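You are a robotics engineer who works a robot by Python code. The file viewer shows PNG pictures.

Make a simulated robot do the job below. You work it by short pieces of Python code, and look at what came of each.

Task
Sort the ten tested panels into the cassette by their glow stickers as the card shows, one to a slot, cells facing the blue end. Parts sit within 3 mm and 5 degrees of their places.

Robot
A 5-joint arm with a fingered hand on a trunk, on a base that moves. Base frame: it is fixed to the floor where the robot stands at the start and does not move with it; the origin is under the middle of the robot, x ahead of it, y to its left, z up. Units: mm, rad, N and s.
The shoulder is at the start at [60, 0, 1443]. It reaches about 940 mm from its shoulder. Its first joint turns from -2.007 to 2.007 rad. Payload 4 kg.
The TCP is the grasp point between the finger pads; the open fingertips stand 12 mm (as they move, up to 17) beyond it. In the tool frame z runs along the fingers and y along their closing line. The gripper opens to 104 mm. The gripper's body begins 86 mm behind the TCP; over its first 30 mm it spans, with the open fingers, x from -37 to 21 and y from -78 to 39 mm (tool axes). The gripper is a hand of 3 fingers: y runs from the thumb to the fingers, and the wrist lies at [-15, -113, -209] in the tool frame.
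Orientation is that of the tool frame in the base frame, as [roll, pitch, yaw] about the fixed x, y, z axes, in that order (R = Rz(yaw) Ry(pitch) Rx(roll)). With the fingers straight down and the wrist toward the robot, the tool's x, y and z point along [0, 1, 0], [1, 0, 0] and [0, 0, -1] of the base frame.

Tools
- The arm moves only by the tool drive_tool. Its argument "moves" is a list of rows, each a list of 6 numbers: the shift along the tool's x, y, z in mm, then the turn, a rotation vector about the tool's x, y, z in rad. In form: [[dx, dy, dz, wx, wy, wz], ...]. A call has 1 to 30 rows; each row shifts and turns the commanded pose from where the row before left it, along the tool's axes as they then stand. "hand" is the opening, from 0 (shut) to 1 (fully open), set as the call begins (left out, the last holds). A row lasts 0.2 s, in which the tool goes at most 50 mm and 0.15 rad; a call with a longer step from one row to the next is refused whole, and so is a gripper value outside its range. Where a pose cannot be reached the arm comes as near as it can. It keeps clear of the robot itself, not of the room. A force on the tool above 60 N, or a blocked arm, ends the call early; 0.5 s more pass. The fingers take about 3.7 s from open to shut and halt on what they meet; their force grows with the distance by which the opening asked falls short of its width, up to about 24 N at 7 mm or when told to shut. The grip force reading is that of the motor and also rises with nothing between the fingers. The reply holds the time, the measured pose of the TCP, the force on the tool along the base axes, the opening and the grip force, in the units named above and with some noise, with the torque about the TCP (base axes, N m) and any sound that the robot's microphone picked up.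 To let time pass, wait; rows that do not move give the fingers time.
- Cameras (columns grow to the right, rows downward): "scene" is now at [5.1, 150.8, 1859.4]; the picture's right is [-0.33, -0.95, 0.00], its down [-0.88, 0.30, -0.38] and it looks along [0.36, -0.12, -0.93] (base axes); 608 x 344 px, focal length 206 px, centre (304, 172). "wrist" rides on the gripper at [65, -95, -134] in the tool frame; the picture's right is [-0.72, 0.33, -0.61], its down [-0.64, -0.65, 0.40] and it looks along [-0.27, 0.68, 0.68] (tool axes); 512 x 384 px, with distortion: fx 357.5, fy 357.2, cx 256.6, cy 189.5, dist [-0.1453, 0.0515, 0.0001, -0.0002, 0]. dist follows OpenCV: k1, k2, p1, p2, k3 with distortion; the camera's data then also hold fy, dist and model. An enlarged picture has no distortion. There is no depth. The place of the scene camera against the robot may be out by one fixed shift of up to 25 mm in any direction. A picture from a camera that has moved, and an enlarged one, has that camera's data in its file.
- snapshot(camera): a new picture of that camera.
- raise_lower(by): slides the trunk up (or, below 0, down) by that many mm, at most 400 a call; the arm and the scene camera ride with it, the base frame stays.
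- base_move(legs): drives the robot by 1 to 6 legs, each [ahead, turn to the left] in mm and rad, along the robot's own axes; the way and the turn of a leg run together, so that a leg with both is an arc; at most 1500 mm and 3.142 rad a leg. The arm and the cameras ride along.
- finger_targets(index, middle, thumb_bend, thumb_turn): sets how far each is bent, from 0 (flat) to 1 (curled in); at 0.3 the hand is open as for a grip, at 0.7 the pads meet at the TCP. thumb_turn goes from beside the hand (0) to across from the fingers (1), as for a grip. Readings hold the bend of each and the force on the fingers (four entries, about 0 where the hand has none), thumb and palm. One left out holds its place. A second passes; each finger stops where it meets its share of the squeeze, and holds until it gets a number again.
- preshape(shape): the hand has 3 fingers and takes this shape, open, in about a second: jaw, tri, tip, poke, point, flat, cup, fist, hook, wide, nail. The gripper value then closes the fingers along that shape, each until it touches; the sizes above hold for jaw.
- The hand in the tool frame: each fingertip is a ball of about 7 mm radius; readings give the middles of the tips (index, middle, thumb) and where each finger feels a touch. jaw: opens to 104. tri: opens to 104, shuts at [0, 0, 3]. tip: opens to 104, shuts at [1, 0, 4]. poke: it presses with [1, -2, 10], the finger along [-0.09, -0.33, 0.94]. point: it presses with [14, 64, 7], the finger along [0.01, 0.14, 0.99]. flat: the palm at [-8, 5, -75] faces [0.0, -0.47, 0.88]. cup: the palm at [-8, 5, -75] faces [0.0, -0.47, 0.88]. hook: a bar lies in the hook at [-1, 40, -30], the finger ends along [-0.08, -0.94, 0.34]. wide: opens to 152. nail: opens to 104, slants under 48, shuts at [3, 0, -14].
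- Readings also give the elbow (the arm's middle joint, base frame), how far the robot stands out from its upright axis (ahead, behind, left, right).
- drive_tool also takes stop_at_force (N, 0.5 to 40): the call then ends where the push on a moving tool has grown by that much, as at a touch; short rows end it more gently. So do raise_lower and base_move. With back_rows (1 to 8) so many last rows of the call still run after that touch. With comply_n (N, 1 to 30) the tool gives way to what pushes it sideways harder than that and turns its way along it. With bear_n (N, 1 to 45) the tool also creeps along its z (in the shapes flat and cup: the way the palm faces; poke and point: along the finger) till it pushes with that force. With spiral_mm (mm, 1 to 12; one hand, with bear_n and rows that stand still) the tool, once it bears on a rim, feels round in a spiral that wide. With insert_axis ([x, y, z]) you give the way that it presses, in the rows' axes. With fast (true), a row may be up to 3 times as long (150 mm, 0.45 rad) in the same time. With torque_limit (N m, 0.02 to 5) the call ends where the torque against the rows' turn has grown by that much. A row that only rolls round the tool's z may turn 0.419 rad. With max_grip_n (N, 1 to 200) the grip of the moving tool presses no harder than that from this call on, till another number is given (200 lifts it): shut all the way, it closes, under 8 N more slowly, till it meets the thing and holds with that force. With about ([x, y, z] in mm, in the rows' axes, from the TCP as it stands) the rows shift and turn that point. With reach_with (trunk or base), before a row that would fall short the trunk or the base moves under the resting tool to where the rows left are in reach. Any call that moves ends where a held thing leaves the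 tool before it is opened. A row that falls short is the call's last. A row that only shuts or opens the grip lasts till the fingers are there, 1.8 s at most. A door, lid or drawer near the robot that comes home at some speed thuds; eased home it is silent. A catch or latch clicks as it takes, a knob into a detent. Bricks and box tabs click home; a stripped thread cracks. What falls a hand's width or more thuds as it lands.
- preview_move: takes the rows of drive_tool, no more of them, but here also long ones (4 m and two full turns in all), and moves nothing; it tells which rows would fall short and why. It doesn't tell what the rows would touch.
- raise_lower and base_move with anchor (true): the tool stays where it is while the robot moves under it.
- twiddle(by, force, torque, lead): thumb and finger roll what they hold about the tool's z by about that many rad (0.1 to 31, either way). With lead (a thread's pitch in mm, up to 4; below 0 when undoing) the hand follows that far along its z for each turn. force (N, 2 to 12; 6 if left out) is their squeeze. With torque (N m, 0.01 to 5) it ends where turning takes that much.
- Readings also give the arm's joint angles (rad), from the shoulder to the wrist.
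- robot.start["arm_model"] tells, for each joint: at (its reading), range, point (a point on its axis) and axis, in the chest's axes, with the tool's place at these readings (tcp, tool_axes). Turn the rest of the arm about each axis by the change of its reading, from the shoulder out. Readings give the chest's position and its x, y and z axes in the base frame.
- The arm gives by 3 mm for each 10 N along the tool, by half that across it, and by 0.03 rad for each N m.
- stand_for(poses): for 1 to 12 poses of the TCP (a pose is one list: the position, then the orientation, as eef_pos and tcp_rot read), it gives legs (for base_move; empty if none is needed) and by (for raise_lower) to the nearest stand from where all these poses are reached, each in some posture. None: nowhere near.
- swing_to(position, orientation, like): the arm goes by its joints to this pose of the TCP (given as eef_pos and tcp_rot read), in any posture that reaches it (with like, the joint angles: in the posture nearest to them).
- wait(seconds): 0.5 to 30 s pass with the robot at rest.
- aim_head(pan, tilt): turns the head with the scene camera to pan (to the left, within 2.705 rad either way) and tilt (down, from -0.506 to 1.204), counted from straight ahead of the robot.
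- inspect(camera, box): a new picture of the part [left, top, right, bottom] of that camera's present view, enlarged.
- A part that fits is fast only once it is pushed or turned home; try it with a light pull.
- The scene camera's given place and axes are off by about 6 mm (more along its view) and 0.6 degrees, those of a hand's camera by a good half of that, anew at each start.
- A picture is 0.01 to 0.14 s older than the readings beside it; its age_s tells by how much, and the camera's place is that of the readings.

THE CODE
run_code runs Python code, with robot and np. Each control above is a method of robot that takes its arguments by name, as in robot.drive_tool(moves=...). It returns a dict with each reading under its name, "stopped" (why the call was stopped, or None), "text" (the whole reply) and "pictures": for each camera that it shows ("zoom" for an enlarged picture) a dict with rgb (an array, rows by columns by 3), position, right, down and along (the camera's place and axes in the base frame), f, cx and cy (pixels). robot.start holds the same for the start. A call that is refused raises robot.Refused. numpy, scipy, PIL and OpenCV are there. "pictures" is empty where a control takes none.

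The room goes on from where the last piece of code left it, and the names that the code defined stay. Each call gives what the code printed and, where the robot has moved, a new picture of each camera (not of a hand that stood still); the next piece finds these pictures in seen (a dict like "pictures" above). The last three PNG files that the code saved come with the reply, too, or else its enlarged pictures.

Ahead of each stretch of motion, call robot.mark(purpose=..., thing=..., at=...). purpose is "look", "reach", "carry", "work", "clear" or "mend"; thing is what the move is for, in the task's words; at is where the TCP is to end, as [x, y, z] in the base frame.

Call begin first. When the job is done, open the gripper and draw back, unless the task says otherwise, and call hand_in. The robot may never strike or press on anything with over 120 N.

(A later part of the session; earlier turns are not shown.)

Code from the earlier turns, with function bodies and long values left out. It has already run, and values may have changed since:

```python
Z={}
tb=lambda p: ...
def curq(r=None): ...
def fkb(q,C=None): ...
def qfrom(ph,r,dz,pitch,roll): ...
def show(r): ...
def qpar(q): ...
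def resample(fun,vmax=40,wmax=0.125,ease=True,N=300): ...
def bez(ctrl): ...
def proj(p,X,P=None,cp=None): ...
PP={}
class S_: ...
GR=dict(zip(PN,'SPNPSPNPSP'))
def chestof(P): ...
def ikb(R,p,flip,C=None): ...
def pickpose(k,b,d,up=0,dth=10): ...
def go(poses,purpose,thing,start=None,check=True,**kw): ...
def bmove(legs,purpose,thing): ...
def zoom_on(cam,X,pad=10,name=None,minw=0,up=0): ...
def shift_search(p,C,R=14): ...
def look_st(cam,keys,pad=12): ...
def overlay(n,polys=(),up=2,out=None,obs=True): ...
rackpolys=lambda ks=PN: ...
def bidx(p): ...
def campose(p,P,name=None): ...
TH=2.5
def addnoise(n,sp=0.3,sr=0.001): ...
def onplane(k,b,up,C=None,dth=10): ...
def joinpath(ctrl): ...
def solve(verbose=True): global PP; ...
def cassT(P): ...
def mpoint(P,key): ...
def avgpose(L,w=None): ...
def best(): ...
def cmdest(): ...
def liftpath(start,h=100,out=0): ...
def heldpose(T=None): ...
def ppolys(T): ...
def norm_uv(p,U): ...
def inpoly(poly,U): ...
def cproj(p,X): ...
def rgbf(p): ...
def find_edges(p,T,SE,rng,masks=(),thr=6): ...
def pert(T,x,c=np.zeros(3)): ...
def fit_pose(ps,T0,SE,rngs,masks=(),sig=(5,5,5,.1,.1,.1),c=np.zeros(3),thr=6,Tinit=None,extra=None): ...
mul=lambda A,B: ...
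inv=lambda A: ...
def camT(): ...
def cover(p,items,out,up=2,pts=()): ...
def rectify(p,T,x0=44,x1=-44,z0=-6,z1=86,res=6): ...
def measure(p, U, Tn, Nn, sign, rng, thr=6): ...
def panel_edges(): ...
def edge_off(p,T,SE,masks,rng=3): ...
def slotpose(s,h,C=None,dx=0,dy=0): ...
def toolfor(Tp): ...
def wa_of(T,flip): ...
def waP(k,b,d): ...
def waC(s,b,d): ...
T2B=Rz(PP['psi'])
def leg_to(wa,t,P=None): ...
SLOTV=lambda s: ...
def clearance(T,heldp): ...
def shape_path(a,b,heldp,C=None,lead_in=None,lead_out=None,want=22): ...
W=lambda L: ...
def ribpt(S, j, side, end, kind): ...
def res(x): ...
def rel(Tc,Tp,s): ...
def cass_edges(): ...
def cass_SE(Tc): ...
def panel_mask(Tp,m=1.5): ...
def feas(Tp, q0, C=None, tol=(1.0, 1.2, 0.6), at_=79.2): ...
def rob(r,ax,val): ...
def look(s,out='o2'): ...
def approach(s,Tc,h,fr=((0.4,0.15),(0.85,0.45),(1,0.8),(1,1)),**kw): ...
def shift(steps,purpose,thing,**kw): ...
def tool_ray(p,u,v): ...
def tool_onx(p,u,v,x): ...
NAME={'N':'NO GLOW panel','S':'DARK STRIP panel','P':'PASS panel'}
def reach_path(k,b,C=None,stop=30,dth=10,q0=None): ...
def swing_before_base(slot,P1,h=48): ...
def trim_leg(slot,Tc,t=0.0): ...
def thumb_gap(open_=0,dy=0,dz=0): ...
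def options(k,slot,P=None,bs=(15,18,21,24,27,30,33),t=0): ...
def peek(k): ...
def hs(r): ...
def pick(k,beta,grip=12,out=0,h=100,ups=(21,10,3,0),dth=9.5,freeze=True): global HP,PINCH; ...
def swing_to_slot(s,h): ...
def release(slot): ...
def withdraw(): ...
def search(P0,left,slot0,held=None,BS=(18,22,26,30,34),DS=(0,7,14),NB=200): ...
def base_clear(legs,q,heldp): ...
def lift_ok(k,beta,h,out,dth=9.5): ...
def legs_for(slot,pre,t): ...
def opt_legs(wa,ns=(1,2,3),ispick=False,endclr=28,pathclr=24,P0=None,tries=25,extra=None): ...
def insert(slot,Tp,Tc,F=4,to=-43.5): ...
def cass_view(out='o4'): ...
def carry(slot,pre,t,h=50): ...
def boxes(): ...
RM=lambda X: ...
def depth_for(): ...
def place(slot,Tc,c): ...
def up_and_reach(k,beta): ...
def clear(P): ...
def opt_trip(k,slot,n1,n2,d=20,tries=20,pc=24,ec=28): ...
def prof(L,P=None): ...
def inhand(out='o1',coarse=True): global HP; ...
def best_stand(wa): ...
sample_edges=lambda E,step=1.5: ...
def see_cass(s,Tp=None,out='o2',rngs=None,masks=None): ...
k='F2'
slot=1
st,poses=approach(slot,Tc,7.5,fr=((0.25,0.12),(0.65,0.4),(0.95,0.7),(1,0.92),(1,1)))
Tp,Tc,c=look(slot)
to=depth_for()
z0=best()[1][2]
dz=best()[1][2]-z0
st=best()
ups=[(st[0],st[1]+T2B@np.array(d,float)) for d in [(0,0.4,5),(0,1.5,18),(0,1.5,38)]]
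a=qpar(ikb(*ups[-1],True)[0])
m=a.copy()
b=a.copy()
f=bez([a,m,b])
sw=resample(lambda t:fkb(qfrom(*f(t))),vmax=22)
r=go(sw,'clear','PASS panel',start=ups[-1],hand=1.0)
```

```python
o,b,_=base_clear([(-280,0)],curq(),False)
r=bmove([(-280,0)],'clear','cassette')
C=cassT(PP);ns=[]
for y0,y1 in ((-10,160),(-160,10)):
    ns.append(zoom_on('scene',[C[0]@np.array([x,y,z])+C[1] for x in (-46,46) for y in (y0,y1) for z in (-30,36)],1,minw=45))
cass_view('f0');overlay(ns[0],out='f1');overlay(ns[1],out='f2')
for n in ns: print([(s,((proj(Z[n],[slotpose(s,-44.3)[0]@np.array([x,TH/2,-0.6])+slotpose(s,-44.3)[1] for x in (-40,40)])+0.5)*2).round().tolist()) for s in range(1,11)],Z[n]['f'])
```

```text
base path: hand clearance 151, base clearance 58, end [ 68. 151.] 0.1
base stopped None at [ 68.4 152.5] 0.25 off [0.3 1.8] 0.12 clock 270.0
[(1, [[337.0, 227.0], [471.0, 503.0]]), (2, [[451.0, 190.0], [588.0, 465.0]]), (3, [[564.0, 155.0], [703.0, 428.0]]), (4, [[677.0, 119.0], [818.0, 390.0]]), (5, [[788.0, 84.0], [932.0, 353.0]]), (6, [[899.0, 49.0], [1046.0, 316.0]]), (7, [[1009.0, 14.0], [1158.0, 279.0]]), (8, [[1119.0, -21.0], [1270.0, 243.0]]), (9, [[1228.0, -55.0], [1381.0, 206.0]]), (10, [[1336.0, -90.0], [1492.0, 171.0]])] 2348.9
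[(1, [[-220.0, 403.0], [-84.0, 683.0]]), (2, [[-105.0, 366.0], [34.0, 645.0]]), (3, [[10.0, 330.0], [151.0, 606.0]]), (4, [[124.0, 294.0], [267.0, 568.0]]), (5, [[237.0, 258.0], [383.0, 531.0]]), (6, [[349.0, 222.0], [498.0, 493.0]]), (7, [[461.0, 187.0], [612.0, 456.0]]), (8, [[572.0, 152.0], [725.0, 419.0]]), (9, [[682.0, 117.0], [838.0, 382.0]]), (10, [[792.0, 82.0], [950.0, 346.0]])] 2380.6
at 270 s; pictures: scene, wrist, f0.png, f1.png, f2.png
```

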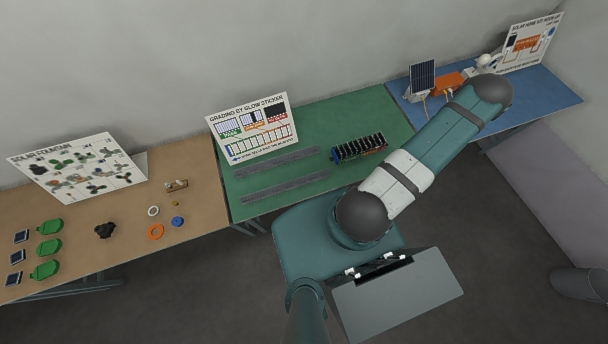

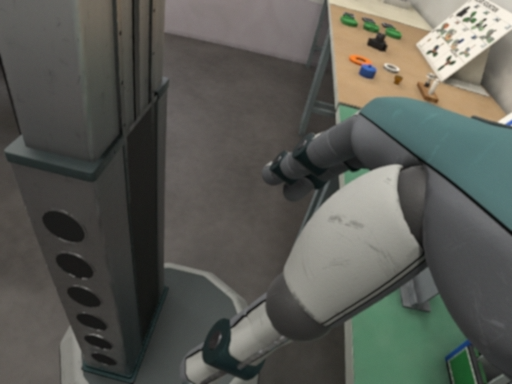

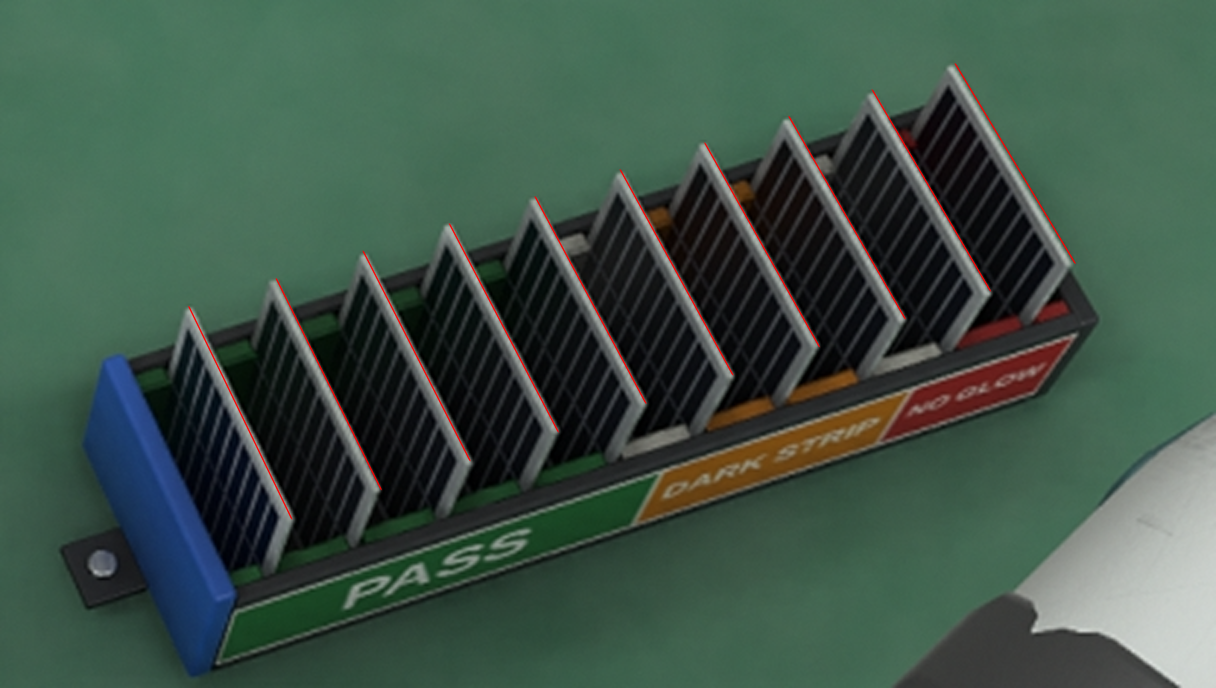

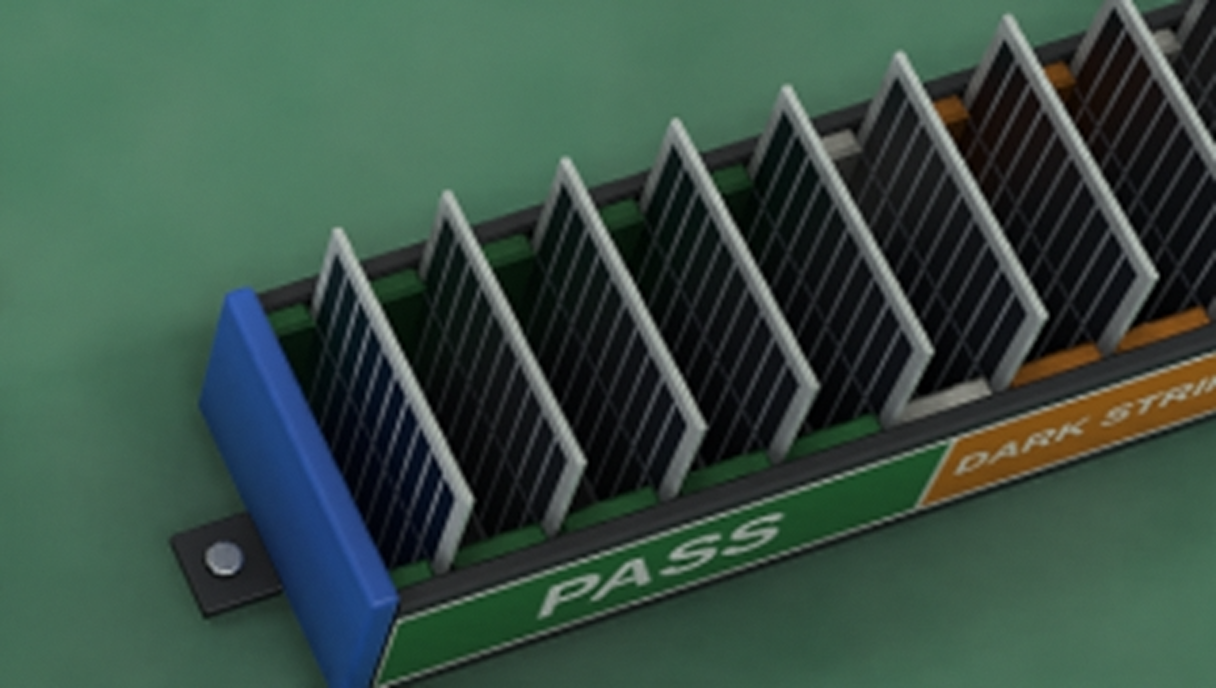

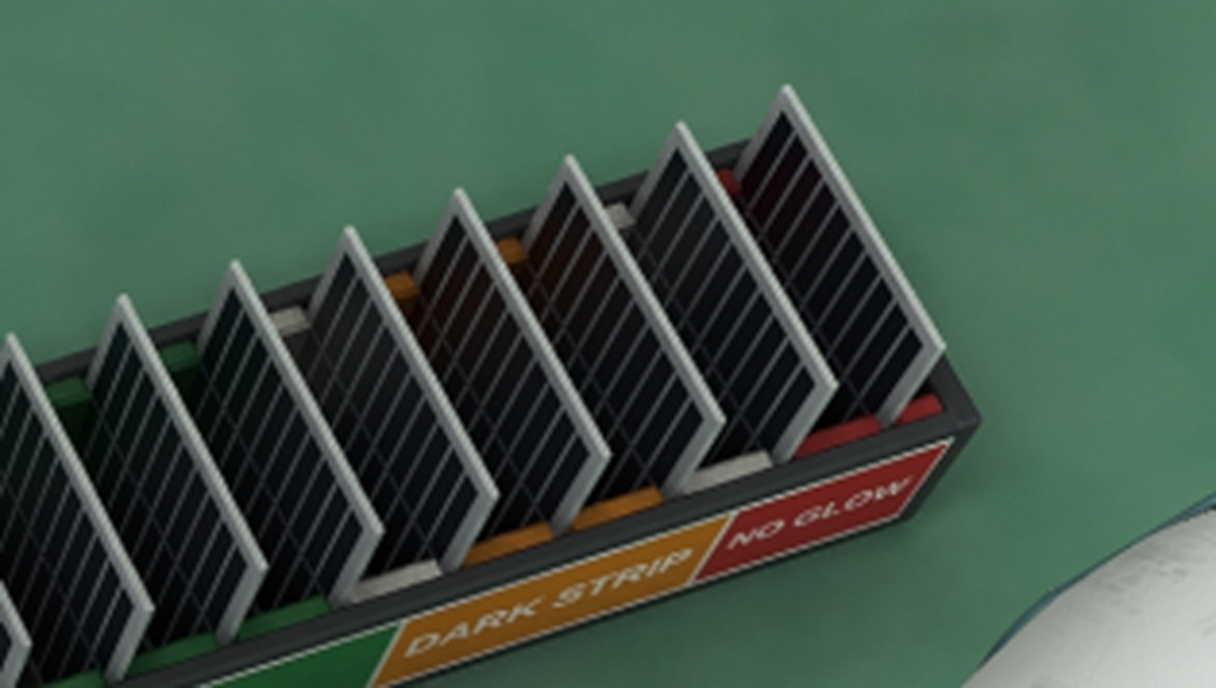

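Request:
hand_in()

```text
Handed in.
```

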